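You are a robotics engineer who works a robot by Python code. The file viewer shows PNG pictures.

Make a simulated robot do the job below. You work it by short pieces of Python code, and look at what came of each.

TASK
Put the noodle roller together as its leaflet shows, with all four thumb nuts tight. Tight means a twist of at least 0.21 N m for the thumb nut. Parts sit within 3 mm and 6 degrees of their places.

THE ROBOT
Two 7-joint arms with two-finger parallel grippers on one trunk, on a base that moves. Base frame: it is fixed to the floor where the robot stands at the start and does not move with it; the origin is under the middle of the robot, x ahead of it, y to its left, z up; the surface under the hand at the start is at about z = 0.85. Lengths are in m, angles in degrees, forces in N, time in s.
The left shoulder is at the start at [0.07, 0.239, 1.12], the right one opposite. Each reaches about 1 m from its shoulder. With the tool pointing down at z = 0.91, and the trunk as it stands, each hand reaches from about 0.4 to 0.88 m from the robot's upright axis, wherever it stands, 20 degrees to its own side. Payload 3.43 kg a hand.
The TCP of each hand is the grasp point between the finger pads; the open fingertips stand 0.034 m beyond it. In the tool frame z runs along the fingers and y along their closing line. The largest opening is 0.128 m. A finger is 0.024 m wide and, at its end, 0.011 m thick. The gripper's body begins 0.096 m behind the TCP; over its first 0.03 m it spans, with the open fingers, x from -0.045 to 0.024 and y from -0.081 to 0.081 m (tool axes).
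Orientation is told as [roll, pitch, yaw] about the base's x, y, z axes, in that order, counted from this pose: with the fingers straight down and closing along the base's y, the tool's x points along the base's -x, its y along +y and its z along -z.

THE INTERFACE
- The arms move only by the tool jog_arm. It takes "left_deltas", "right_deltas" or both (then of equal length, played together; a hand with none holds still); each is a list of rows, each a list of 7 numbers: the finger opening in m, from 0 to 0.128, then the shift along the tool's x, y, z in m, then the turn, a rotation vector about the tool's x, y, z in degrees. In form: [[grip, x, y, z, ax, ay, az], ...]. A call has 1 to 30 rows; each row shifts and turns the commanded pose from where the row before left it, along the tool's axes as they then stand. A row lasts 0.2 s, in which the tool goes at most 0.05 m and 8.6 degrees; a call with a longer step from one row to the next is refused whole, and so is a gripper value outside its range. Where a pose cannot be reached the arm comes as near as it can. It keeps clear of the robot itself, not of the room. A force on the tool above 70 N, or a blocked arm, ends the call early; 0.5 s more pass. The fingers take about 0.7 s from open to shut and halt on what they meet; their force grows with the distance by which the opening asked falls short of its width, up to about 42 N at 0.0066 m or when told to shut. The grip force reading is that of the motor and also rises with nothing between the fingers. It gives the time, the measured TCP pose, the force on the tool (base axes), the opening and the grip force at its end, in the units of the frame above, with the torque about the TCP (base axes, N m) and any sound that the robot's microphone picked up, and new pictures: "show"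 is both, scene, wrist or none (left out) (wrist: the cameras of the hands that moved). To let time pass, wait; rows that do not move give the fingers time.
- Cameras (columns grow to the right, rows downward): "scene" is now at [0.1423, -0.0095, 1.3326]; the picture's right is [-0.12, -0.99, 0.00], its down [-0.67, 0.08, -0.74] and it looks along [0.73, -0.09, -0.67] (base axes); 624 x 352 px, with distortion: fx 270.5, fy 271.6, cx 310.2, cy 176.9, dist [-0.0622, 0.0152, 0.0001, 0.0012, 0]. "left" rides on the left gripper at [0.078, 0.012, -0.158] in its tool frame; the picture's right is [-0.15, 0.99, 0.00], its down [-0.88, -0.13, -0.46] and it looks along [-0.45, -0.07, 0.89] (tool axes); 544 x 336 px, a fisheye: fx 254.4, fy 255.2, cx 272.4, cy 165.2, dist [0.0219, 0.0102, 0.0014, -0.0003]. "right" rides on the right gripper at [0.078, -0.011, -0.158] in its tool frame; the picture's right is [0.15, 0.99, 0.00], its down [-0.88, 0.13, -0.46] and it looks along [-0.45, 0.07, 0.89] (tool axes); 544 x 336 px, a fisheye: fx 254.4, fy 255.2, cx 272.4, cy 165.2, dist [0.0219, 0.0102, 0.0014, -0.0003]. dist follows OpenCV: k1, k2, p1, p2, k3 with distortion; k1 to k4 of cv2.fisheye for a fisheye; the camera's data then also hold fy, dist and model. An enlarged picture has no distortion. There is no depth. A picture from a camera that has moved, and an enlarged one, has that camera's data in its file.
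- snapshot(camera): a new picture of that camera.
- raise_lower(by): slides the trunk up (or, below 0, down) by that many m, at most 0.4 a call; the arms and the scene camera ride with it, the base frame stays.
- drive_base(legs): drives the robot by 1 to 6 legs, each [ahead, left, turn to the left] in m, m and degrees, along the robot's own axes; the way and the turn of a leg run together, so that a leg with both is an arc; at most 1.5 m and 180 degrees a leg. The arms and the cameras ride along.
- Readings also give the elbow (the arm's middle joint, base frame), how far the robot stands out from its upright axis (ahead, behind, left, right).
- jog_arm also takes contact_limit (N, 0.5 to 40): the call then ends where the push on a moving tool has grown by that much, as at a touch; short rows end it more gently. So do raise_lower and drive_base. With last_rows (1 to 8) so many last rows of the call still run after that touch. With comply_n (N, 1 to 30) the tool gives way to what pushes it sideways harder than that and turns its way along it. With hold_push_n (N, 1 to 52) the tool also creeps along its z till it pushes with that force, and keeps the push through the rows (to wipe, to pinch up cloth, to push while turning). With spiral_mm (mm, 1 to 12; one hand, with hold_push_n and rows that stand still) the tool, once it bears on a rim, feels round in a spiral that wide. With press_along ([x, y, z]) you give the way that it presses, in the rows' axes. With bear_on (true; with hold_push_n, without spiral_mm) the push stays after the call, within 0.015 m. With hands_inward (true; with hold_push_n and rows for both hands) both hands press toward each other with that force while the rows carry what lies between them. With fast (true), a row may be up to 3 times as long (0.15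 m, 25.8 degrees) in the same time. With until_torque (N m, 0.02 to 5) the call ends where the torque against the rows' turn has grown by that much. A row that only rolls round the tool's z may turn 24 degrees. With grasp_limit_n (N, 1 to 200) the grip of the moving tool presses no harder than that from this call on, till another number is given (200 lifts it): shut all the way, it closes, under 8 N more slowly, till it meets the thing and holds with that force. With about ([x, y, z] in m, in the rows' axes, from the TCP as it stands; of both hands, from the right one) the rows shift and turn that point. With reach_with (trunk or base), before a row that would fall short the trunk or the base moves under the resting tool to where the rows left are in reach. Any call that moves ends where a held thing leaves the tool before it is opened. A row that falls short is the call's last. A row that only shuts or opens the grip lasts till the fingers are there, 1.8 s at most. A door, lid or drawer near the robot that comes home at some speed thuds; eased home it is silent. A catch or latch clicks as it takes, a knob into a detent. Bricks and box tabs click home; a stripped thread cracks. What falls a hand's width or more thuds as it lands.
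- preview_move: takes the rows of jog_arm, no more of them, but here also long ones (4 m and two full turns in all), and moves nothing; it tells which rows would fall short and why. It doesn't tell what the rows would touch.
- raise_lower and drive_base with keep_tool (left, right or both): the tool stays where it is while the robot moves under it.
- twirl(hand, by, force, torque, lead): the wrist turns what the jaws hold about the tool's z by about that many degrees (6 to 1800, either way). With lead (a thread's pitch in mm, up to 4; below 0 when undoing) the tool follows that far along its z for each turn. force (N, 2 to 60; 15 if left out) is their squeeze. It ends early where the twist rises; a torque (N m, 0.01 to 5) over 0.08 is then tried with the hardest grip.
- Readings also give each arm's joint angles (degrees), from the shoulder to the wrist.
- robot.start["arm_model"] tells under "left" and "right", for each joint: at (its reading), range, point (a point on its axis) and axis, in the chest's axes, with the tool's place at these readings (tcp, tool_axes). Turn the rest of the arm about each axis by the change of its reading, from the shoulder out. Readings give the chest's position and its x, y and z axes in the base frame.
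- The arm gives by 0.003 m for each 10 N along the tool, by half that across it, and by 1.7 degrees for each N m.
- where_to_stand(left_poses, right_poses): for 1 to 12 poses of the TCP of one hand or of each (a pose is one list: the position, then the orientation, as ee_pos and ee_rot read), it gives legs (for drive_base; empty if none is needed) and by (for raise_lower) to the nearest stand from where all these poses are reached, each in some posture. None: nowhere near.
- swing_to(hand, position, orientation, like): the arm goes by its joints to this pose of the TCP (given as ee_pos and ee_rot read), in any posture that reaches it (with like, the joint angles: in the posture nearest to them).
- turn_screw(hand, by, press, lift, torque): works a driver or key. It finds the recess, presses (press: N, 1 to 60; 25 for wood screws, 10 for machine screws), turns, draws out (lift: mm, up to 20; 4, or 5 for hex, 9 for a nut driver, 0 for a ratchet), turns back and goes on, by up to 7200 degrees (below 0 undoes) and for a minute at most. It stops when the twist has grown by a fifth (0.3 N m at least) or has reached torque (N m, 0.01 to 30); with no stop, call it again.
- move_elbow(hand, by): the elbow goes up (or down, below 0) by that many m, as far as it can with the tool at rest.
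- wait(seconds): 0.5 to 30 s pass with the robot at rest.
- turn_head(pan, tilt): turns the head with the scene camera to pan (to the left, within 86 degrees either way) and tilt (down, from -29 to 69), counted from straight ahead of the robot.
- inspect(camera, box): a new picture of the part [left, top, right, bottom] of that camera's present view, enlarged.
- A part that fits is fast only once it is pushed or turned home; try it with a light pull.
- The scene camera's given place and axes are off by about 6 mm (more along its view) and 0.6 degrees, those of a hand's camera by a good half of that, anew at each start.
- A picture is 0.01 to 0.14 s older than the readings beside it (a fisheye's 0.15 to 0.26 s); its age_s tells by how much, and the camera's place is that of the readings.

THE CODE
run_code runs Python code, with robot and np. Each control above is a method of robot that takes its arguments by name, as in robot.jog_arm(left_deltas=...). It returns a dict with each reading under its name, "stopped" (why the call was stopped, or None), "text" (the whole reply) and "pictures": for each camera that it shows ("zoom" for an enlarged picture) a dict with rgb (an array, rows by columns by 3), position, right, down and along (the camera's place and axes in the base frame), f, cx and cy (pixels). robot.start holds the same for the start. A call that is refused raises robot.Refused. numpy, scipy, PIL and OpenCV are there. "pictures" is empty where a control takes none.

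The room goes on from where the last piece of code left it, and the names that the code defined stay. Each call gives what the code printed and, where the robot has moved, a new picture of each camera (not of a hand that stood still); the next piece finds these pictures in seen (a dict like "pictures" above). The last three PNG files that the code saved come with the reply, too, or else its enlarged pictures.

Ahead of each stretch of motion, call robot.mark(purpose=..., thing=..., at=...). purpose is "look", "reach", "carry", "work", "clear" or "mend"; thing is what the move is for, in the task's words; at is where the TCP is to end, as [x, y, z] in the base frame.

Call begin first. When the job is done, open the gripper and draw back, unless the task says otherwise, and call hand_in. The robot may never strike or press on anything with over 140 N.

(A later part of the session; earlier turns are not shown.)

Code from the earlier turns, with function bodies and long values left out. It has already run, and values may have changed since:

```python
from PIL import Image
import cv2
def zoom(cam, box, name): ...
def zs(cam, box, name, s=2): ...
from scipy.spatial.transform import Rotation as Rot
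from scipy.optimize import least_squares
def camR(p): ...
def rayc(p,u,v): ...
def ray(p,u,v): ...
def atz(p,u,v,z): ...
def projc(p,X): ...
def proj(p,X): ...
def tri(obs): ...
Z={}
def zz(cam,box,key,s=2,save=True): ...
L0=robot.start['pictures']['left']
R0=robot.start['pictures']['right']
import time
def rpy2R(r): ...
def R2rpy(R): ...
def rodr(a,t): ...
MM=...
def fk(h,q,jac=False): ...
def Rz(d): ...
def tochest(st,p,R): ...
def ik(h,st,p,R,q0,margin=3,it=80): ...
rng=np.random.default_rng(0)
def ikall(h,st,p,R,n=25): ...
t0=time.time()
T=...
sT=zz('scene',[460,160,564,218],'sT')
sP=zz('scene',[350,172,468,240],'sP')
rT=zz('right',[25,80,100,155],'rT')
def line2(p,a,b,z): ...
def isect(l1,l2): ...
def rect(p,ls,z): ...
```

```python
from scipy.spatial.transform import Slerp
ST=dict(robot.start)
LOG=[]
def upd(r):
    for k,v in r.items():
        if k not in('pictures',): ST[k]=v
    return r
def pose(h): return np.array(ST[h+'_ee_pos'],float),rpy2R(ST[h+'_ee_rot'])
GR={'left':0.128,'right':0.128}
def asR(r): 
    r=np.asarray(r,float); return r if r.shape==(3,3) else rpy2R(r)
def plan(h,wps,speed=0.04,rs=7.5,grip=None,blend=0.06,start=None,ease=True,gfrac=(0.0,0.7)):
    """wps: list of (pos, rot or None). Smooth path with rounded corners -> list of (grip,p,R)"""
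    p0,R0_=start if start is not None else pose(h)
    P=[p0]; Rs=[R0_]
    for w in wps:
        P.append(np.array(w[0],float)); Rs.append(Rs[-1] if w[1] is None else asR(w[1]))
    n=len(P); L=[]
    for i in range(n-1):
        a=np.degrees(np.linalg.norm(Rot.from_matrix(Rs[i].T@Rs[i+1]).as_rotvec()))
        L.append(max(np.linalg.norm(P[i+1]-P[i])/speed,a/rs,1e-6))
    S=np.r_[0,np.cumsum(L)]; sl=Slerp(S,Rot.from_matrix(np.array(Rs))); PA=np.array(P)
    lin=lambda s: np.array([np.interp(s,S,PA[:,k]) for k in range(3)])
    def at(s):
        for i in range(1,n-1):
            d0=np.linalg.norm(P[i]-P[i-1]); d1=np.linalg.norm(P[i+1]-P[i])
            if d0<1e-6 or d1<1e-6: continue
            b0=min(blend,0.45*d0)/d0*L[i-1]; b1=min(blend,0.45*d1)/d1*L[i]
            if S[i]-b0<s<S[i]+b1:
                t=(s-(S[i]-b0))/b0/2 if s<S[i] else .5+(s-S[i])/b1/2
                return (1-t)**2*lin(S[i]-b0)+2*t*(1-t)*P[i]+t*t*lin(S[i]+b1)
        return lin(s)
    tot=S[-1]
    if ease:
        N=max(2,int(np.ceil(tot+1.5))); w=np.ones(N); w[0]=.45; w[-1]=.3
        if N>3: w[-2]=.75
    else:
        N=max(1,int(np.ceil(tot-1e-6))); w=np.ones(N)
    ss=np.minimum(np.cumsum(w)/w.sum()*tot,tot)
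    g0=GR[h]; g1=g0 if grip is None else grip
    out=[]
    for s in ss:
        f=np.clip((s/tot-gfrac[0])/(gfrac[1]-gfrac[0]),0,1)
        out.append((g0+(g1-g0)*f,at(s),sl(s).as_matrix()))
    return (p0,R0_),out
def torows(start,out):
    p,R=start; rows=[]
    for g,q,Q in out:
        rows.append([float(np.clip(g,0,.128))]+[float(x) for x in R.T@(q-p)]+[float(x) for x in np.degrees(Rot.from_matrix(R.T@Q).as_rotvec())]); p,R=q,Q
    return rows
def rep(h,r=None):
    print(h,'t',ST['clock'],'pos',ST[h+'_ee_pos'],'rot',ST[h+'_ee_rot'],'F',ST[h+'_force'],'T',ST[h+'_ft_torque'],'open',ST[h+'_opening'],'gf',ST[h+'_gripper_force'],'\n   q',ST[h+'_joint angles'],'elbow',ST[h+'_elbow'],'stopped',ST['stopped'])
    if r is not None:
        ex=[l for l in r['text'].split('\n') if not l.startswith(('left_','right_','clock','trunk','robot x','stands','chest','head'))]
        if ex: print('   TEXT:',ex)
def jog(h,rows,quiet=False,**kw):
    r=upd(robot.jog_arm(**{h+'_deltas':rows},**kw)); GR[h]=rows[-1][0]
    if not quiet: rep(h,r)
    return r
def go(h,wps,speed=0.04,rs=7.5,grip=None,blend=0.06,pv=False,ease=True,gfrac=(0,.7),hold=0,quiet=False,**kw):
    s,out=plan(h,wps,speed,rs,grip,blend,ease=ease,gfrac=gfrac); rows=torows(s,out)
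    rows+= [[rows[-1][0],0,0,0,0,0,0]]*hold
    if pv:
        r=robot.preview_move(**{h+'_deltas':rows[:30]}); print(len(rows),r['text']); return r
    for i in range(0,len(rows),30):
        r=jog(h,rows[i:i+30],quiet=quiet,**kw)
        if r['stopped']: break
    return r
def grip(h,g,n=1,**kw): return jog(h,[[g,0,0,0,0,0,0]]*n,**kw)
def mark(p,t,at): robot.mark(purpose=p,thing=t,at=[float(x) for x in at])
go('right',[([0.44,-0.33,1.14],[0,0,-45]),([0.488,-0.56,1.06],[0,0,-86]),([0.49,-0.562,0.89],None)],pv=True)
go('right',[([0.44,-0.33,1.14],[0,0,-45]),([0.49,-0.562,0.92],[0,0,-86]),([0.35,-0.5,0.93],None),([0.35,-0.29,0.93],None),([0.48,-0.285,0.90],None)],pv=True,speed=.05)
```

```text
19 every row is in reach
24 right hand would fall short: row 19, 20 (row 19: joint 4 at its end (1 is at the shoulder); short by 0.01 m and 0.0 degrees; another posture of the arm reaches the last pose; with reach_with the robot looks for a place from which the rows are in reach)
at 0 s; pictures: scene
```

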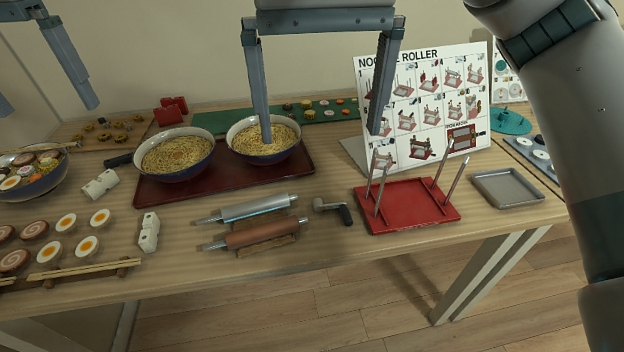

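```python
print(robot.start['right_ee_rot'],robot.start['right_ee_pos'],repr(R0['right']))
VIEWS=[]
sift=cv2.SIFT_create(contrastThreshold=0.015)
def tiles_for(cam):
    if cam=='scene': return [[x,y,x+208,y+118] for y in (0,117,234) for x in (0,208,416)]
    return [[x,y,x+120,y+120] for y in (0,118) for x in (40,155,270,385)]
def feats(p,z0=0.86,res=0.0005):
    H,W=p['rgb'].shape[:2]; o=np.array(p['position']); R=camR(p)
    g=np.array([[u,v] for u in np.linspace(0,W-1,9) for v in np.linspace(0,H-1,9)])
    d=np.c_[(g[:,0]-p['cx'])/p['f'],(g[:,1]-p['cy'])/p['f'],np.ones(len(g))]@R.T
    ok=d[:,2]<-0.15*np.linalg.norm(d,axis=1)
    if ok.sum()<4: return None
    X=o+d[ok]*((z0-o[2])/d[ok,2])[:,None]
    lo=np.maximum(X[:,:2].min(0),[0.36,-0.95]); hi=np.minimum(X[:,:2].max(0),[1.2,0.82])
    if (hi-lo).min()<0.02: return None
    nx,ny=((hi-lo)/res).astype(int)
    K=np.array([[p['f'],0,p['cx']],[0,p['f'],p['cy']],[0,0,1.]])
    A=np.array([[0,-res,hi[0]-o[0]],[-res,0,hi[1]-o[1]],[0,0,z0-o[2]]])
    Hm=K@R.T@A
    gray=cv2.cvtColor(p['rgb'],cv2.COLOR_RGB2GRAY)
    im=cv2.warpPerspective(gray,Hm,(ny,nx),flags=cv2.INTER_CUBIC|cv2.WARP_INVERSE_MAP,borderMode=cv2.BORDER_REPLICATE)
    m=cv2.warpPerspective(np.full((H,W),255,np.uint8),Hm,(ny,nx),flags=cv2.INTER_NEAREST|cv2.WARP_INVERSE_MAP)
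    m=cv2.erode(m,np.ones((15,15),np.uint8))
    im=cv2.GaussianBlur(im,(0,0),0.8)
    kp,de=sift.detectAndCompute(im,m)
    if not kp: return None
    uv=np.array([k.pt for k in kp])-0.25; sz=np.array([k.size for k in kp]); an=np.array([k.angle for k in kp])
    D=np.c_[uv,np.ones(len(uv))]@A.T; xy=D[:,:2]+o[:2]; rc=D@R; rc/=np.linalg.norm(rc,axis=1)[:,None]
    keep=sz<22
    return rc[keep],de[keep],xy[keep],an[keep]
def cap(cam,tag='',boxes=None):
    T=[]
    for b in (boxes or tiles_for(cam)):
        T.append(robot.inspect(camera=cam,box=b)['pictures']['zoom'])
    F=[f for f in (feats(t) for t in T) if f is not None]
    v=dict(cam=cam,tag=tag,o=np.array(T[0]['position']),R=camR(T[0]),tiles=T,st=dict(ST))
    for i,k in enumerate(('rc','de','xy','an')): v[k]=np.concatenate([f[i] for f in F])
    VIEWS.append(v); print('view',len(VIEWS)-1,cam,tag,len(v['rc'])); return v
def blank(): Image.new('RGB',(8,8)).save('blank.png')
t0=time.time()
for c in ('scene','left','right'): cap(c,'start')
print(time.time()-t0)
fR=zz('right',[150,100,220,170],'fR1'); fR2=zz('right',[330,120,400,190],'fR2')
```

```text
[0.0, 0.1, 0.0] [0.4381, -0.0592, 1.1661] array([-0.1476,  0.9891, -0.0012])
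view 0 scene start 16927
view 1 left start 4700
view 2 right start 3422
39.11100459098816
at 0 s; pictures: fR1.png, fR2.png
```

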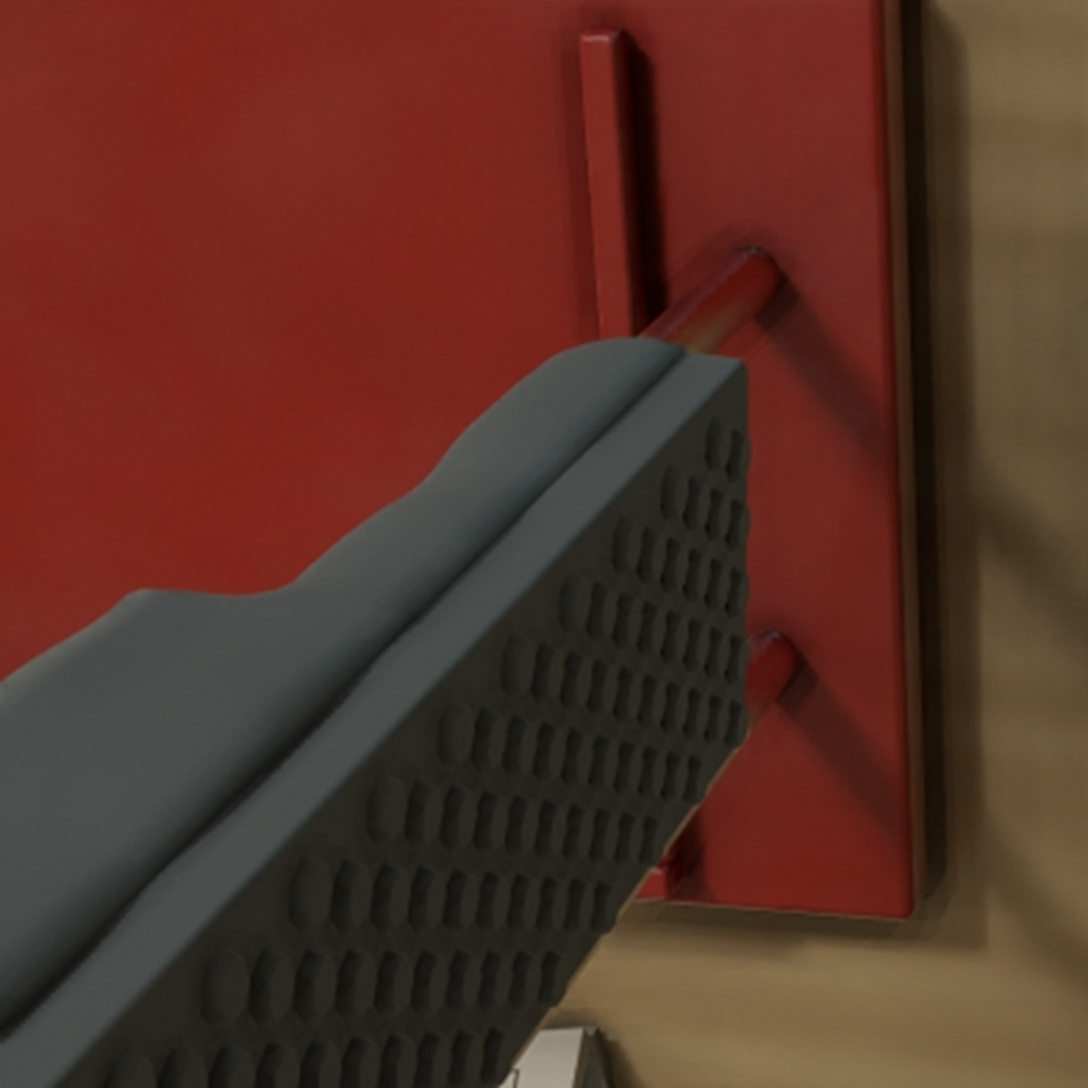

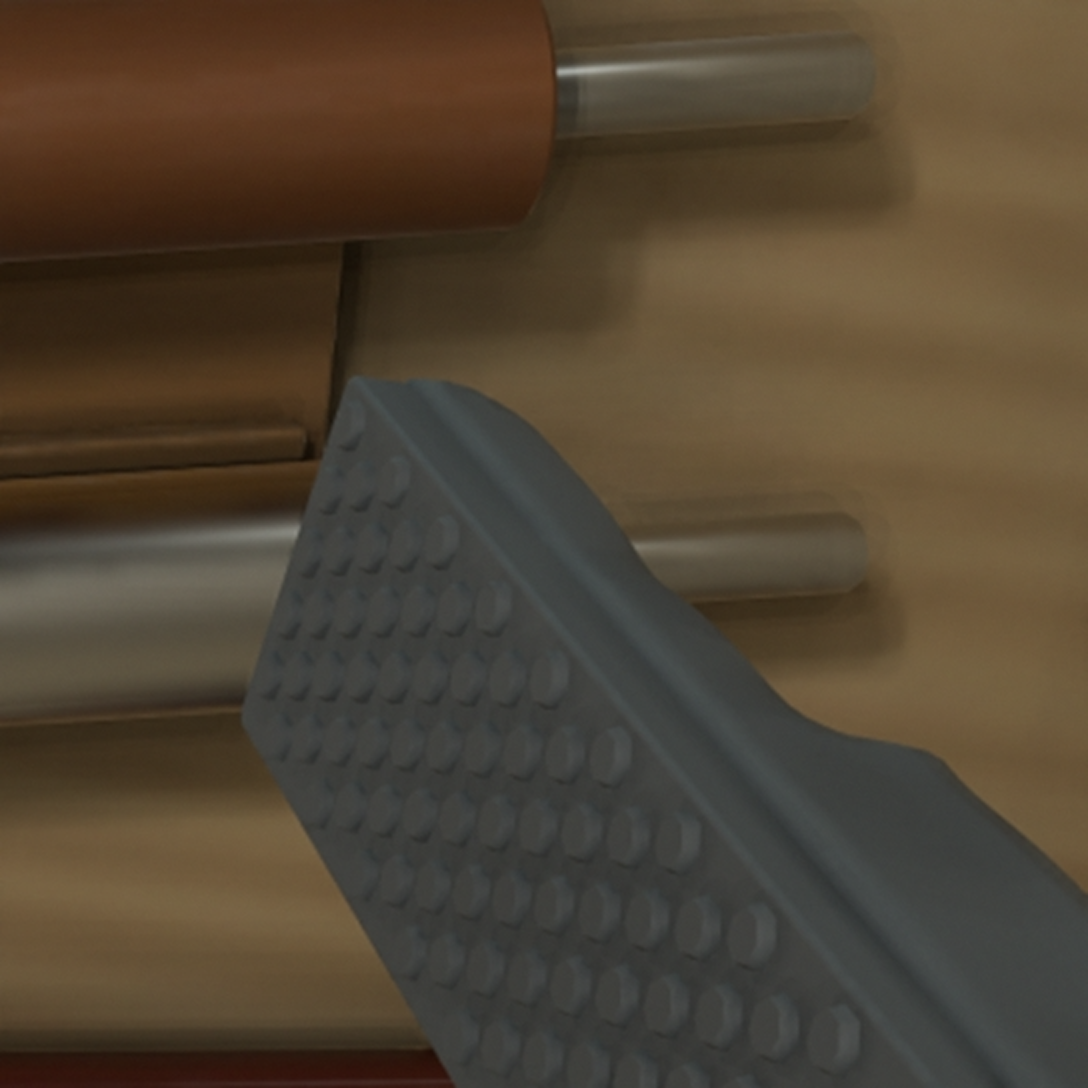

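```python
def toolpts(h,P):
    p,R=pose(h); return np.atleast_2d(P)@R.T+p
for k,s in (('fR1',-1),('fR2',1)):
    print(k,proj(Z[k],toolpts('right',[[.012,s*.064,.034],[-.012,s*.064,.034],[.012,s*.064,0],[-.012,s*.064,0]])).round(0).tolist())
zz('left',[145,120,215,190],'fL1'); zz('left',[325,100,395,170],'fL2')
for k,s in (('fL1',-1),('fL2',1)):
    print(k,proj(Z[k],toolpts('left',[[.012,s*.064,.034],[-.012,s*.064,.034],[.012,s*.064,0],[-.012,s*.064,0]])).round(0).tolist())
for h,P in (('left',L0),('right',R0)):
    p,R=pose(h); print(R.T@(P['position']-p)); print(R.T@camR(P))
```

```text
fR1 [[739.0, 379.0], [736.0, 754.0], [547.0, 583.0], [556.0, 1009.0]]
fR2 [[293.0, 388.0], [184.0, 735.0], [477.0, 636.0], [340.0, 1024.0]]
fL1 [[783.0, 350.0], [892.0, 698.0], [596.0, 590.0], [734.0, 980.0]]
fL2 [[332.0, 346.0], [334.0, 722.0], [519.0, 543.0], [511.0, 971.0]]
[ 0.0772  0.0123 -0.1591]
[[-0.1458 -0.8802 -0.4516]
 [ 0.9893 -0.1293 -0.0673]
 [ 0.0008 -0.4566  0.8897]]
[ 0.0789 -0.0115 -0.1577]
[[ 0.1476 -0.8802 -0.451 ]
 [ 0.9891  0.132   0.0659]
 [ 0.0015 -0.4558  0.8901]]
at 0 s; pictures: fL1.png, fL2.png
```

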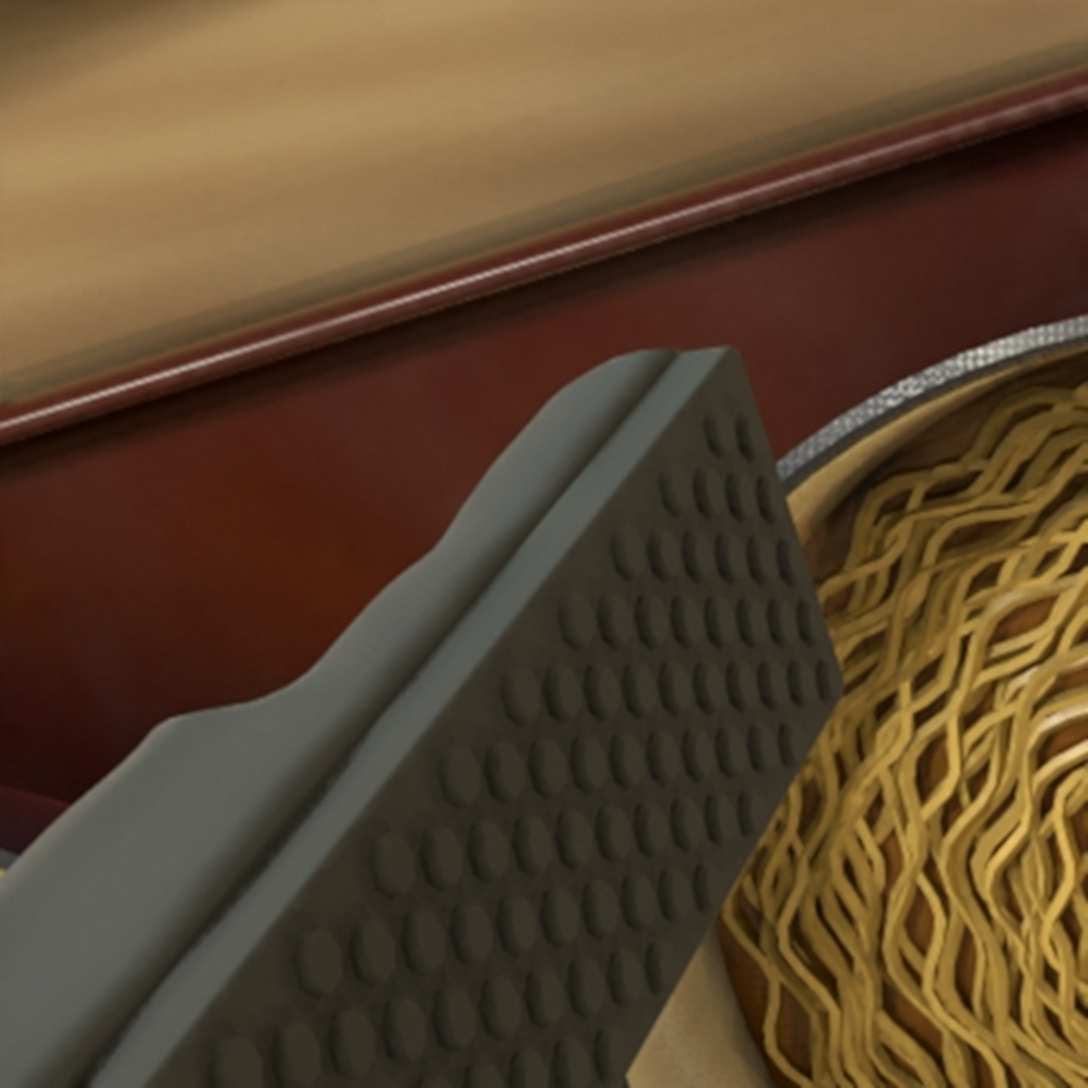

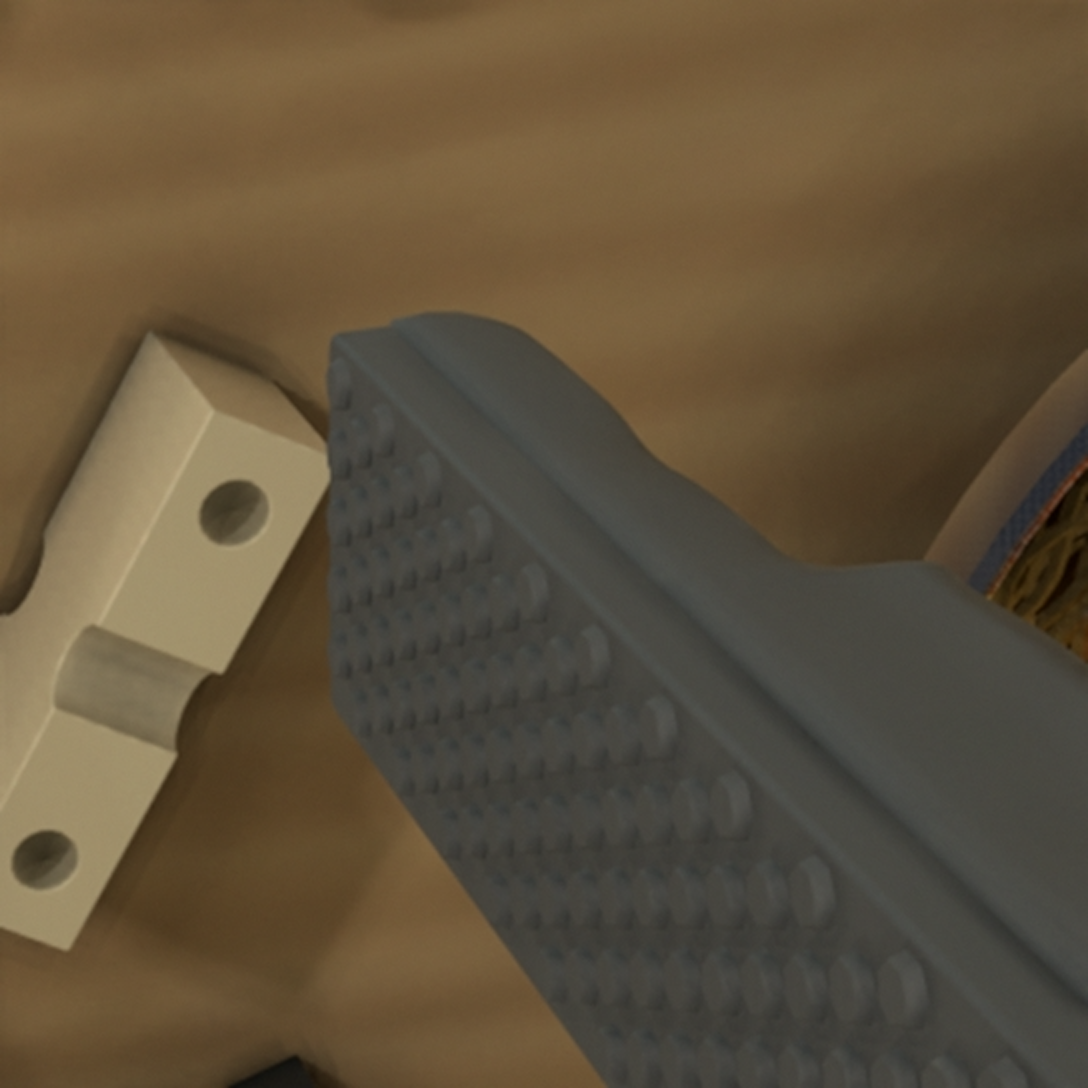

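```python
FING={'right':[('fR1',-1,(746,362),(747,737),(50,1088),(503,1088)),('fR2',1,(352,376),(243,718),(950,1088),(456,1088))],
      'left':[('fL1',-1,(733,346),(843,697),(143,1088),(622,1088)),('fL2',1,(333,337),(332,706),(1040,1088),(609,1088))]}
MOUNT={'left':[],'right':[]}
def notemount(h,P):
    p,R=pose(h); MOUNT[h].append((R.T@(np.array(P['position'])-p),R.T@camR(P))); return MOUNT[h][-1][0]
notemount('left',L0); notemount('right',R0)
mark('look','noodle roller parts',[0.438,-0.059,1.336])
r=upd(robot.raise_lower(by=0.17)); print(r['text'])
r=upd(robot.turn_head(pan=25,tilt=30)); print(r['text'])
```

```text
clock: 2.7
left_ee_pos: [0.5715, 0.363, 1.3378]
left_ee_rot: [-0.1, 0.2, 0.1]
left_force: [0.5, 0.0, -0.1]
left_ft_torque: [0.01, 0.01, 0.0]
left_opening: 0.1282
left_gripper_force: 0.0
left_joint angles: [-29.6, 139.2, 38.5, 91.3, 131.1, -87.2, 29.1]
left_elbow: [0.2614, 0.5023, 1.5697]
right_ee_pos: [0.4396, -0.059, 1.3345]
right_ee_rot: [-0.1, 0.2, 0.0]
right_force: [1.0, 0.1, 0.2]
right_ft_torque: [0.03, 0.01, 0.03]
right_opening: 0.1279
right_gripper_force: 0.1
right_joint angles: [105.8, 19.9, -61.0, 110.7, -61.5, 115.0, -78.9]
right_elbow: [0.4656, -0.3569, 1.4163]
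trunk travel left (down, up): [-0.77, 0.17]
robot x, y, heading: [0.0025, -0.0023, -0.0]
stands out: [0.625, 0.299, 0.594, 0.433]
chest position: [0.0054, 0.0024, 1.2883]
chest axes: [[1.0, 0.0, -0.0041], [0.0, 1.0, -0.001], [0.0041, 0.001, 1.0]]
head pan, tilt: [-7.0, 42.1]
clock: 4.1
left_ee_pos: [0.5705, 0.3635, 1.3376]
left_ee_rot: [-0.1, 0.2, 0.0]
left_force: [0.2, -1.4, 0.1]
left_ft_torque: [0.03, -0.03, 0.01]
left_opening: 0.1282
left_gripper_force: 0.0
left_joint angles: [-29.5, 139.2, 38.5, 91.3, 131.2, -87.2, 29.1]
left_elbow: [0.2587, 0.5022, 1.5713]
right_ee_pos: [0.438, -0.0579, 1.3342]
right_ee_rot: [-0.1, 0.1, 0.0]
right_force: [-0.2, -1.0, 0.1]
right_ft_torque: [-0.02, 0.0, 0.0]
right_opening: 0.1279
right_gripper_force: 0.0
right_joint angles: [105.8, 19.9, -61.0, 110.7, -61.5, 115.0, -78.9]
right_elbow: [0.4656, -0.3569, 1.4163]
trunk travel left (down, up): [-0.77, 0.17]
robot x, y, heading: [0.0025, -0.0023, -0.0]
stands out: [0.624, 0.299, 0.594, 0.433]
chest position: [0.0052, 0.0024, 1.2883]
chest axes: [[1.0, 0.0, -0.0038], [0.0, 1.0, -0.001], [0.0038, 0.001, 1.0]]
head pan, tilt: [25.0, 29.9]
at 4 s; pictures: scene, right, left
```

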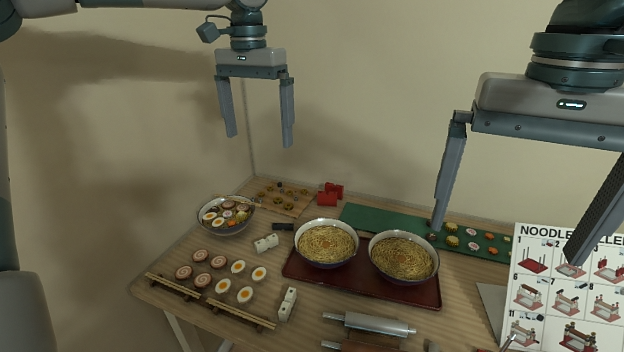

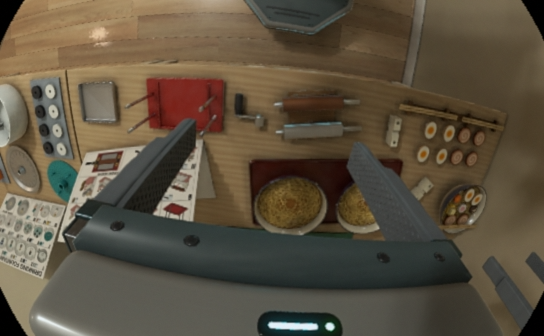

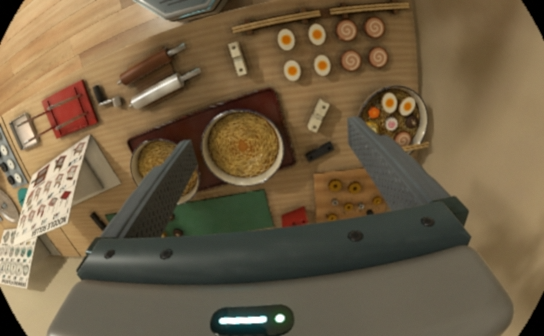

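```python
for h in ('left','right'):
    print(h,seen[h]['position'],seen[h]['along'],seen[h]['right'],notemount(h,seen[h]))
cap('scene','up',boxes=[[x,y,x+180,y+102] for y in (160,250) for x in (130,300,444)])
cap('left','up',boxes=[[x,y,x+100,y+100] for y in (20,115) for x in (30,130,230,330)])
cap('right','up',boxes=[[x,y,x+100,y+100] for y in (60,135) for x in (30,125,220,315,410)])
zz('scene',[245,170,349,228],'bd1')
zz('left',[300,160,400,230],'bd2')
zz('left',[60,190,130,240],'bk2')
```

```text
left [0.4928 0.3743 1.4965] [ 0.4483 -0.0672 -0.8914] [ 0.1452  0.9894 -0.0015] [ 0.0783  0.0105 -0.1586]
right [ 0.3601 -0.0694  1.4937] [ 0.4481  0.0652 -0.8916] [-0.1459  0.9893 -0.001 ] [ 0.0782 -0.0118 -0.1593]
view 3 scene up 18401
view 4 left up 5942
view 5 right up 8296
at 4 s; pictures: bd1.png, bd2.png, bk2.png
```

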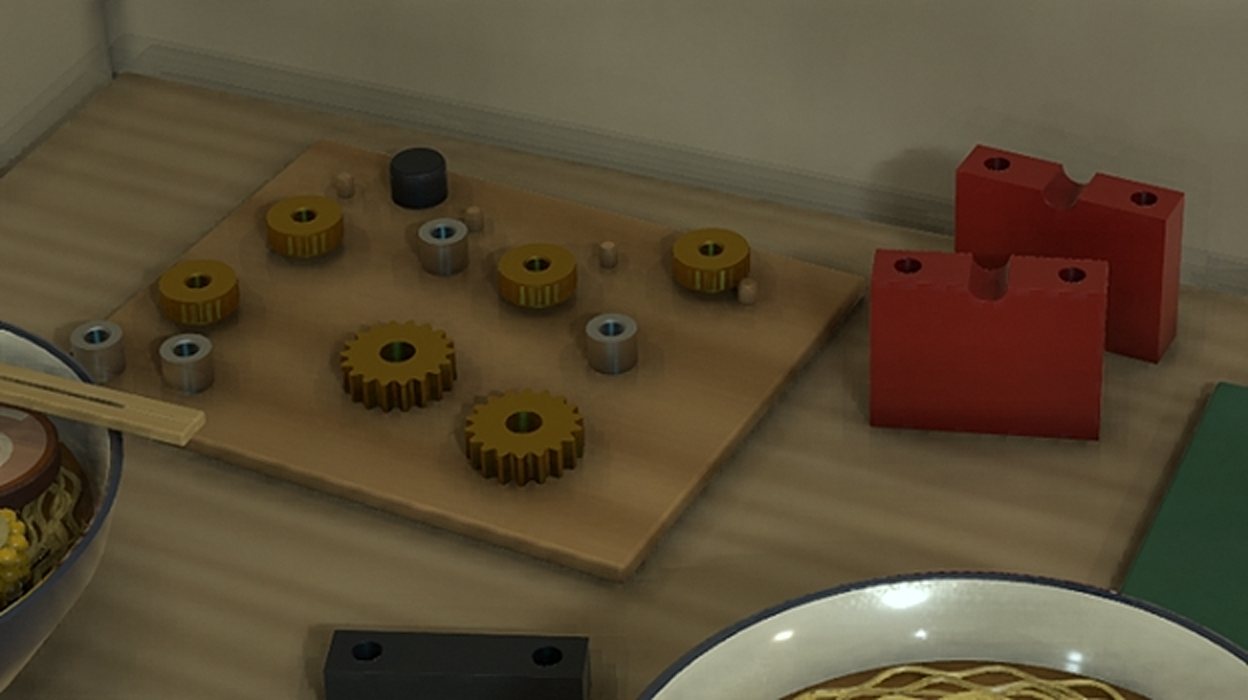

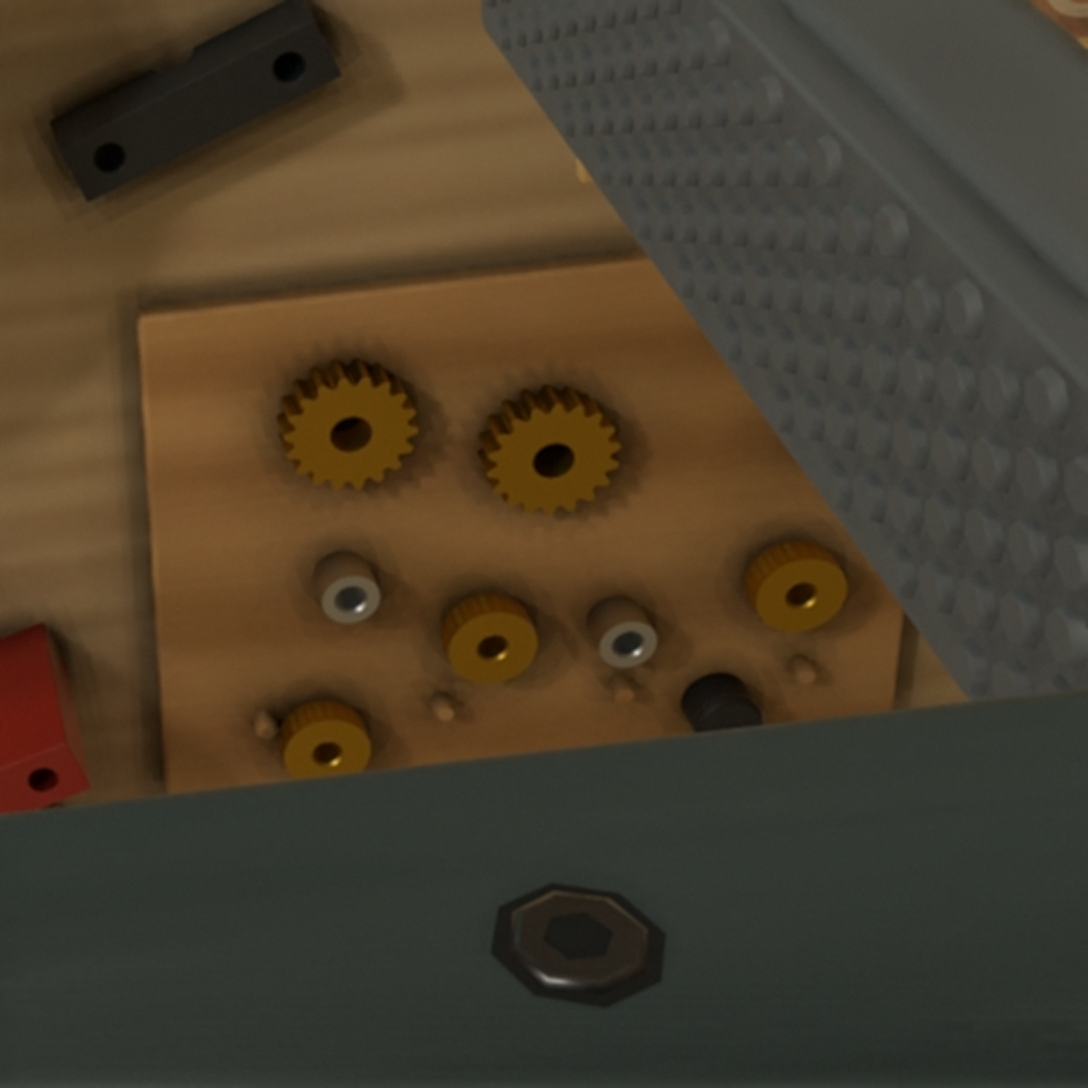

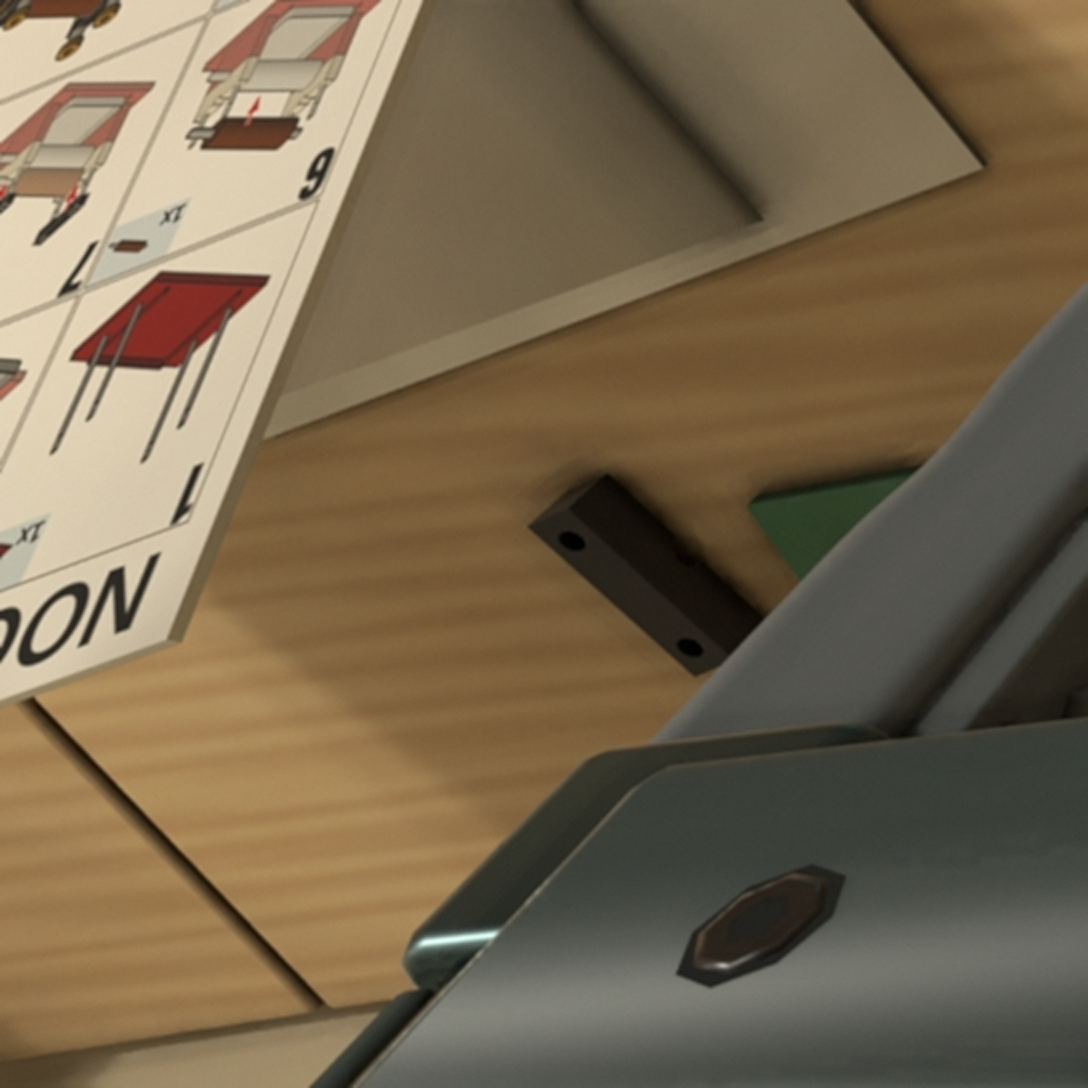

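```python
from scipy.spatial import cKDTree
MATCH={}
def match(i,j):
    if (i,j) in MATCH: return MATCH[(i,j)]
    a,b=VIEWS[i],VIEWS[j]; tb=cKDTree(b['xy']); out=[]
    nb=tb.query_ball_point(a['xy'],0.03)
    for k,l in enumerate(nb):
        if len(l)<3: continue
        l=np.array(l); d=np.linalg.norm(b['de'][l]-a['de'][k],axis=1); s=np.argsort(d); m=l[s[0]]
        far=np.linalg.norm(b['xy'][l[s]]-b['xy'][m],axis=1)>0.0015
        if not far.any(): continue
        if d[s[0]]<0.62*d[s[far][0]] and d[s[0]]<190 and abs((a['an'][k]-b['an'][m]+180)%360-180)<15: out.append((k,m))
    out=np.array(out,int).reshape(-1,2)
    if len(out):
        _,u=np.unique(np.round(a['xy'][out[:,0]]/0.002),axis=0,return_index=True); out=out[u]
    MATCH[(i,j)]=out; return out
def tracks(maxn=900):
    par={}
    def f(x):
        while par.setdefault(x,x)!=x: x=par[x]
        return x
    for i in range(len(VIEWS)):
        for j in range(i+1,len(VIEWS)):
            for k,m in match(i,j): par[f((i,k))]=f((j,m))
    G={}
    for x in list(par): G.setdefault(f(x),[]).append(x)
    T=[sorted(g) for g in G.values() if len({v for v,_ in g})==len(g)]
    rng.shuffle(T); T.sort(key=lambda g:-len(g))
    cnt={}; out=[]
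    for g in T:
        key=tuple(v for v,_ in g); cnt[key]=cnt.get(key,0)+1
        if cnt[key]<=40: out.append(g)
    return out
CAMS=['scene','left','right']
DEL={c:np.zeros(6) for c in CAMS}
def nommount(h):
    t=np.mean([m[0] for m in MOUNT[h]],0); R=Rot.from_matrix(np.array([m[1] for m in MOUNT[h]])).mean().as_matrix(); return t,R
def app(o,R,d): return o+R@d[:3],R@Rot.from_rotvec(d[3:]).as_matrix()
FP=np.array([0.0655,0.012,0.034,0.0])
def fingres(h,d,fp):
    t,R=app(*nommount(h),d); res=[]
    for k,s,n,f,ne,fe in FING[h]:
        p=Z[k]; pr=lambda X: projc(p,(np.array(X)-t)@R)
        yy,xx,zt,sl=fp
        A=pr([[xx,s*yy,zt],[-xx,s*yy,zt],[xx,s*(yy+sl),zt-.06],[-xx,s*(yy+sl),zt-.06]])
        res+=list((A[0]-n)/4)+list((A[1]-f)/4)
        for a_,b_,e in ((A[0],A[2],ne),(A[1],A[3],fe)):
            u=(b_-a_)/np.linalg.norm(b_-a_); w=np.array(e)-a_; res.append((u[0]*w[1]-u[1]*w[0])/6)
    return np.array(res)
def ba(verbose=True):
    global FP
    T=tracks(); nv=len(VIEWS)
    ti=np.array([n for n,g in enumerate(T) for _ in g]); vi=np.array([v for g in T for v,_ in g]); rc=np.array([VIEWS[v]['rc'][k] for g in T for v,k in g])
    sig=np.array([[.005,.005,.007,.008,.008,.008],[.003,.003,.004,.005,.005,.005],[.003,.003,.004,.005,.005,.005]]); sv=np.array([.0005]*3+[.0013]*3)
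    def geo(x):
        D=x[:18].reshape(3,6)*sig; E=x[22:].reshape(nv,6)*sv
        P=[app(v['o'],v['R'],D[CAMS.index(v['cam'])]+E[n]) for n,v in enumerate(VIEWS)]
        O=np.array([p[0] for p in P])[vi]; d=np.einsum('nij,nj->ni',np.array([p[1] for p in P])[vi],rc)
        M=np.eye(3)-d[:,:,None]*d[:,None,:]; A=np.zeros((len(T),3,3)); b=np.zeros((len(T),3))
        np.add.at(A,ti,M); np.add.at(b,ti,np.einsum('nij,nj->ni',M,O)); A[:,2,2]+=1e-5; b[:,2]+=.86e-5
        X=np.linalg.solve(A,b[...,None])[...,0]; w=X[ti]-O
        return D,E,X,np.einsum('nij,nj->ni',M,w)/np.linalg.norm(w,axis=1)[:,None]
    fp0=np.array([.0655,.012,.034,0]); fs=np.array([.0015,.0002,.0004,.0005])
    def fun(x,c):
        D,E,X,r=geo(x); n=np.linalg.norm(r,axis=1)/c; w=np.sqrt(np.log1p(n**2))/np.maximum(n,1e-9)
        fp=fp0+x[18:22]*fs
        return np.r_[(r*w[:,None]).ravel()/max(c,0.0006),x,fingres('left',D[1],fp),fingres('right',D[2],fp)]
    x=np.zeros(22+6*nv); x[:18]=(np.array([DEL[c] for c in CAMS])/sig).ravel()
    for c in (0.003,0.001,0.0005): x=least_squares(fun,x,args=(c,),max_nfev=12).x
    D,E,X,r=geo(x); n=np.linalg.norm(r,axis=1); FP=fp0+x[18:22]*fs
    for i,c in enumerate(CAMS): DEL[c]=D[i]
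    for i,v in enumerate(VIEWS): v['E']=E[i]
    if verbose:
        print('tracks',len(T),'median res mrad',np.median(n)*1e3,'fp',FP)
        for c in CAMS: print(c,(DEL[c][:3]*1e3).round(2),np.degrees(DEL[c][3:]).round(3))
        for i,v in enumerate(VIEWS): print(i,v['cam'],v['tag'],int(((vi==i)&(n<.001)).sum()),(E[i,:3]*1e3).round(1),np.degrees(E[i,3:]).round(2))
        print('fing',np.abs(fingres('left',D[1],FP)).max().round(1),np.abs(fingres('right',D[2],FP)).max().round(1))
    return X
t0=time.time(); X=ba(); print(time.time()-t0)
print(np.histogram(X[:,2],bins=np.arange(.83,.92,.004)))
```

```text
tracks 359 median res mrad 0.1838581780774649 fp [0.0653 0.0119 0.034  0.0001]
scene [-0.03  1.91 -1.09] [ 0.016 -0.229  0.483]
left [ 1.31 -0.65  0.51] [-0.426  0.272  0.05 ]
right [-2.94  1.14  1.3 ] [0.201 0.211 0.071]
0 scene start 122 [ 0.1  0.1 -0. ] [-0.   -0.    0.01]
1 left start 62 [-0.4  0.1  0.3] [-0.    0.05 -0.  ]
2 right start 123 [ 0.4 -0.1 -0.3] [-0.    0.02  0.03]
3 scene up 141 [-0.1 -0.1  0. ] [ 0.   -0.01  0.  ]
4 left up 69 [0.3 0.1 0.1] [-0.03 -0.01  0.  ]
5 right up 150 [-0.2  0.   0. ] [ 0.    0.01 -0.07]
fing 1.2 1.2
10.624326229095459
(array([ 0,  1,  1,  2,  8, 34, 23,  7, 14, 38, 13,  8, 10,  5, 11,  7,  3,  5,  2, 31, 93,  9]), array([0.83 , 0.834, 0.838, 0.842, 0.846, 0.85 , 0.854, 0.858, 0.862, 0.866, 0.87 , 0.874, 0.878, 0.882, 0.886, 0.89 , 0.894, 0.898, 0.902, 0.906,
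       0.91 , 0.914, 0.918]))
at 4 s; pictures: none, as the robot has not moved
```

```python
def fix(p,cam=None):
    cam=cam or p['cam']; q=dict(p); o,R=app(np.array(p['position']),camR(p),DEL[cam])
    q['position']=o; q['right'],q['down'],q['along']=R.T; return q
def F(k): return fix(Z[k])
def T2(*obs):
    X,e=tri([(F(k),u,v) for k,u,v in obs]); return X,e
print('rod RN',T2(('sB',724,115),('rA',470,630),('rT',820,760)),'RF',T2(('sB',641,30),('rA',513,748),('rT',910,1005)))
print('base FR',T2(('sB',691,436),('rA',636,475)),'FL',T2(('sB',224,514),('rA',1010,507)),'BL',T2(('sB',122,279),('rA',1016,724)))
print('cream2',T2(('sD',330,181),('lA',515,313)),T2(('sD',474,84),('lA',423,483)))
print('cream1',T2(('sD',737,530),('b',934,685)) if False else '')
print('black1',T2(('sA',549,549),('lA',540,646),('bd1',366,650),('bd2',289,66)),T2(('sA',712,505),('lA',380,720),('bd1',546,656),('bd2',109,157)))
for n,a,b,c in [('nut1',(303,362),(198,282),None),('nut2',(395,294),(304,215),(801,595)),('nut3',(623,272),(537,264),(492,647)),('nut4',(772,226),(711,249),(327,754)),
   ('sl1',(310,405),(186,349),None),('sl2',(531,272),(443,232),(627,643)),('sl3',(703,293),(611,328),(351,598)),('gear1',(513,358),(397,351),(554,460)),('gear2',(645,372),(523,422),(351,433)),('cap',(492,236),(418,162),None),
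   ('red1a',(920,173),(907,265),(42,779)),('red1b',(1051,147),(1071,274),None),('red2a',(973,99),(996,163),None),('red2b',(1093,92),(1143,198),None),('corner',(185,258),(115,75),None)]:
    print(n,T2(*([('sA',*a),('bd1',*b)]+([('bd2',*c)] if c else []))))
print('sl4',atz(F('bd1'),96,336,.872))
print('wall',atz(F('bd1'),120,73,.852),atz(F('bd1'),1248,296,.852))
print('black2',atz(F('bk2'),572,541,.868),atz(F('bk2'),689,648,.868))
for z in (.868,.871):
    rect(F('sT'),[((520,539),(1000,459)),((1005,422),(640,115)),((590,102),(170,164)),((153,187),(475,518))],z)
    rect(F('rT'),[((700,424),(260,386)),((232,412),(410,778)),((450,804),(835,835)),((838,740),(736,452))],z)
```

```text
rod RN (array([ 0.5129, -0.3664,  1.0088]), [1.3, 1.0, 0.4]) RF (array([ 0.568 , -0.3625,  1.0096]), [0.5, 0.7, 0.3])
base FR (array([ 0.4728, -0.3856,  0.8654]), [0.2, 0.2]) FL (array([ 0.4594, -0.1782,  0.8662]), [0.0, 0.0]) BL (array([ 0.5961, -0.1703,  0.8666]), [0.2, 0.2])
cream2 (array([0.6646, 0.4815, 0.8881]), [0.1, 0.1]) (array([0.7134, 0.4539, 0.8881]), [0.2, 0.2])
cream1 
black1 (array([0.7854, 0.4915, 0.8709]), [0.3, 0.3, 0.4, 0.6]) (array([0.8062, 0.4394, 0.8708]), [0.2, 0.1, 0.2, 0.4])
nut1 (array([0.9337, 0.6522, 0.8737]), [0.0, 0.0])
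nut2 (array([0.9901, 0.643 , 0.8722]), [0.7, 0.1, 0.8])
nut3 (array([0.9961, 0.5468, 0.8723]), [0.4, 0.3, 0.7])
nut4 (array([1.0321, 0.4936, 0.8718]), [0.3, 0.3, 0.5])
sl1 (array([0.896 , 0.6308, 0.8745]), [0.8, 0.8])
sl2 (array([1.0007, 0.5889, 0.8727]), [0.9, 0.1, 1.0])
sl3 (array([0.9705, 0.5027, 0.8725]), [0.9, 0.1, 1.0])
gear1 (array([0.9285, 0.566 , 0.8711]), [0.3, 0.4, 0.7])
gear2 (array([0.9102, 0.5051, 0.8704]), [0.5, 0.3, 0.7])
cap (array([1.0415, 0.6237, 0.8716]), [0.1, 0.1])
red1a (array([0.9937, 0.399 , 0.9129]), [0.3, 0.3, 0.5])
red1b (array([1.0113, 0.3458, 0.9131]), [0.1, 0.1])
red2a (array([1.0691, 0.3963, 0.9124]), [0.2, 0.2])
red2b (array([1.0674, 0.3398, 0.913 ]), [0.2, 0.2])
corner (array([1.0799, 0.7936, 0.8507]), [0.9, 0.9])
sl4 [0.8919 0.6674 0.872 ]
wall [1.0795 0.7916 0.852 ] [1.1118 0.3114 0.852 ]
black2 [ 0.9371 -0.3833  0.868 ] [ 0.9912 -0.3677  0.868 ]
[[0.4953, -0.6264], [0.6127, -0.6184], [0.6041, -0.4903], [0.487, -0.498]] sides [np.float64(117.7), np.float64(128.4), np.float64(117.3), np.float64(128.7)] ang [np.float64(-86.3), np.float64(3.9), np.float64(93.9), np.float64(-176.2)] [ 0.5498 -0.5582]
[[0.4954, -0.6256], [0.612, -0.6177], [0.6045, -0.4897], [0.4873, -0.4971]] sides [np.float64(116.8), np.float64(128.3), np.float64(117.4), np.float64(128.7)] ang [np.float64(-86.4), np.float64(3.8), np.float64(93.3), np.float64(-176.4)] [ 0.5498 -0.5575]
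[[0.493, -0.6224], [0.6096, -0.6145], [0.6011, -0.4871], [0.4848, -0.4948]] sides [np.float64(116.9), np.float64(127.6), np.float64(116.5), np.float64(127.8)] ang [np.float64(-86.3), np.float64(3.9), np.float64(93.9), np.float64(-176.2)] [ 0.5471 -0.5547]
[[0.4945, -0.6219], [0.6103, -0.6142], [0.6029, -0.4869], [0.4865, -0.4943]] sides [np.float64(116.0), np.float64(127.4), np.float64(116.6), np.float64(127.9)] ang [np.float64(-86.4), np.float64(3.8), np.float64(93.3), np.float64(-176.4)] [ 0.5486 -0.5543]
at 4 s; pictures: none, as the robot has not moved
```

```python
mark('reach','tray',[0.491,-0.562,0.891])
upd(robot.turn_head(pan=-35,tilt=48))
r=go('right',[([0.46,-0.40,1.2],[0,0,-50]),([0.491,-0.562,1.07],[0,0,-86.25]),([0.491,-0.562,0.96],None)],grip=0.03,speed=0.045)
```

```text
right t 10.4 pos [0.4896, -0.563, 0.9594] rot [-0.1, 0.2, -86.4] F [0.5, 0.6, 0.1] T [-0.02, 0.0, -0.02] open 0.03 gf 0.0 
   q [84.8, 80.6, -98.7, 102.2, -93.8, 76.4, -71.5] elbow [0.1698, -0.659, 1.2789] stopped None
   TEXT: ["right joints allow a turn about the tool's z of: [240.0, -100.0]"]
at 10 s; pictures: scene, right
```

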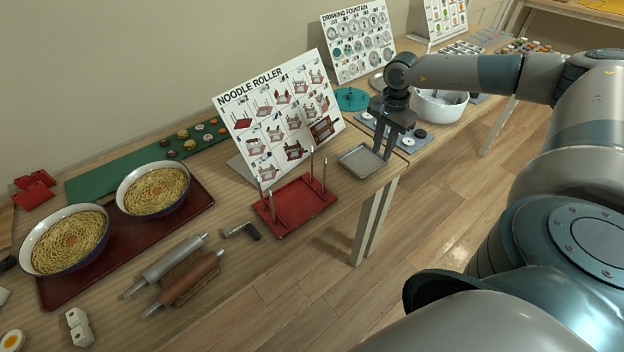

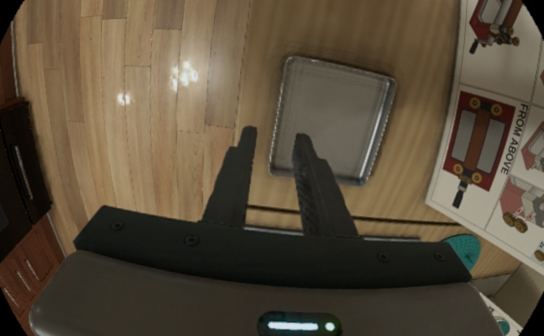

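```python
print(notemount('right',seen['right']))
cap('right','tray',boxes=[[x,y,x+120,y+120] for y in (0,118) for x in (225,325,424)])
cap('scene','tray',boxes=[[x,y,x+180,y+102] for y in (70,160,250) for x in (0,150,280)])
X=ba()
zz('right',[255,45,405,195],'t1'); zz('scene',[240,135,344,245],'t2'); zz('scene',[215,45,350,200],'t3')
```

```text
[ 0.0782 -0.0121 -0.1595]
view 6 right tray 1846
view 7 scene tray 34105
tracks 621 median res mrad 0.17102964912353077 fp [0.0653 0.0119 0.034  0.0001]
scene [ 0.05  2.07 -0.54] [ 0.044 -0.252  0.461]
left [ 1.32 -0.8   0.68] [-0.462  0.267  0.036]
right [-2.75  0.66  1.71] [0.129 0.196 0.029]
0 scene start 201 [-0.   0.1 -0.1] [0.02 0.01 0.  ]
1 left start 58 [-0.3  0.   0.3] [-0.01  0.05 -0.01]
2 right start 163 [ 0.4 -0.  -0.4] [-0.03  0.02  0.02]
3 scene up 241 [-0.   0.   0.1] [-0.01  0.01 -0.01]
4 left up 69 [0.2 0.1 0.1] [-0.02 -0.01 -0.01]
5 right up 238 [-0.3  0.1  0. ] [ 0.    0.02 -0.06]
6 right tray 5 [-0.1 -0.   0. ] [ 0.   -0.02 -0.02]
7 scene tray 281 [ 0.  -0.1  0. ] [-0.01 -0.02  0.03]
fing 1.2 1.3
at 10 s; pictures: t1.png, t2.png, t3.png
```

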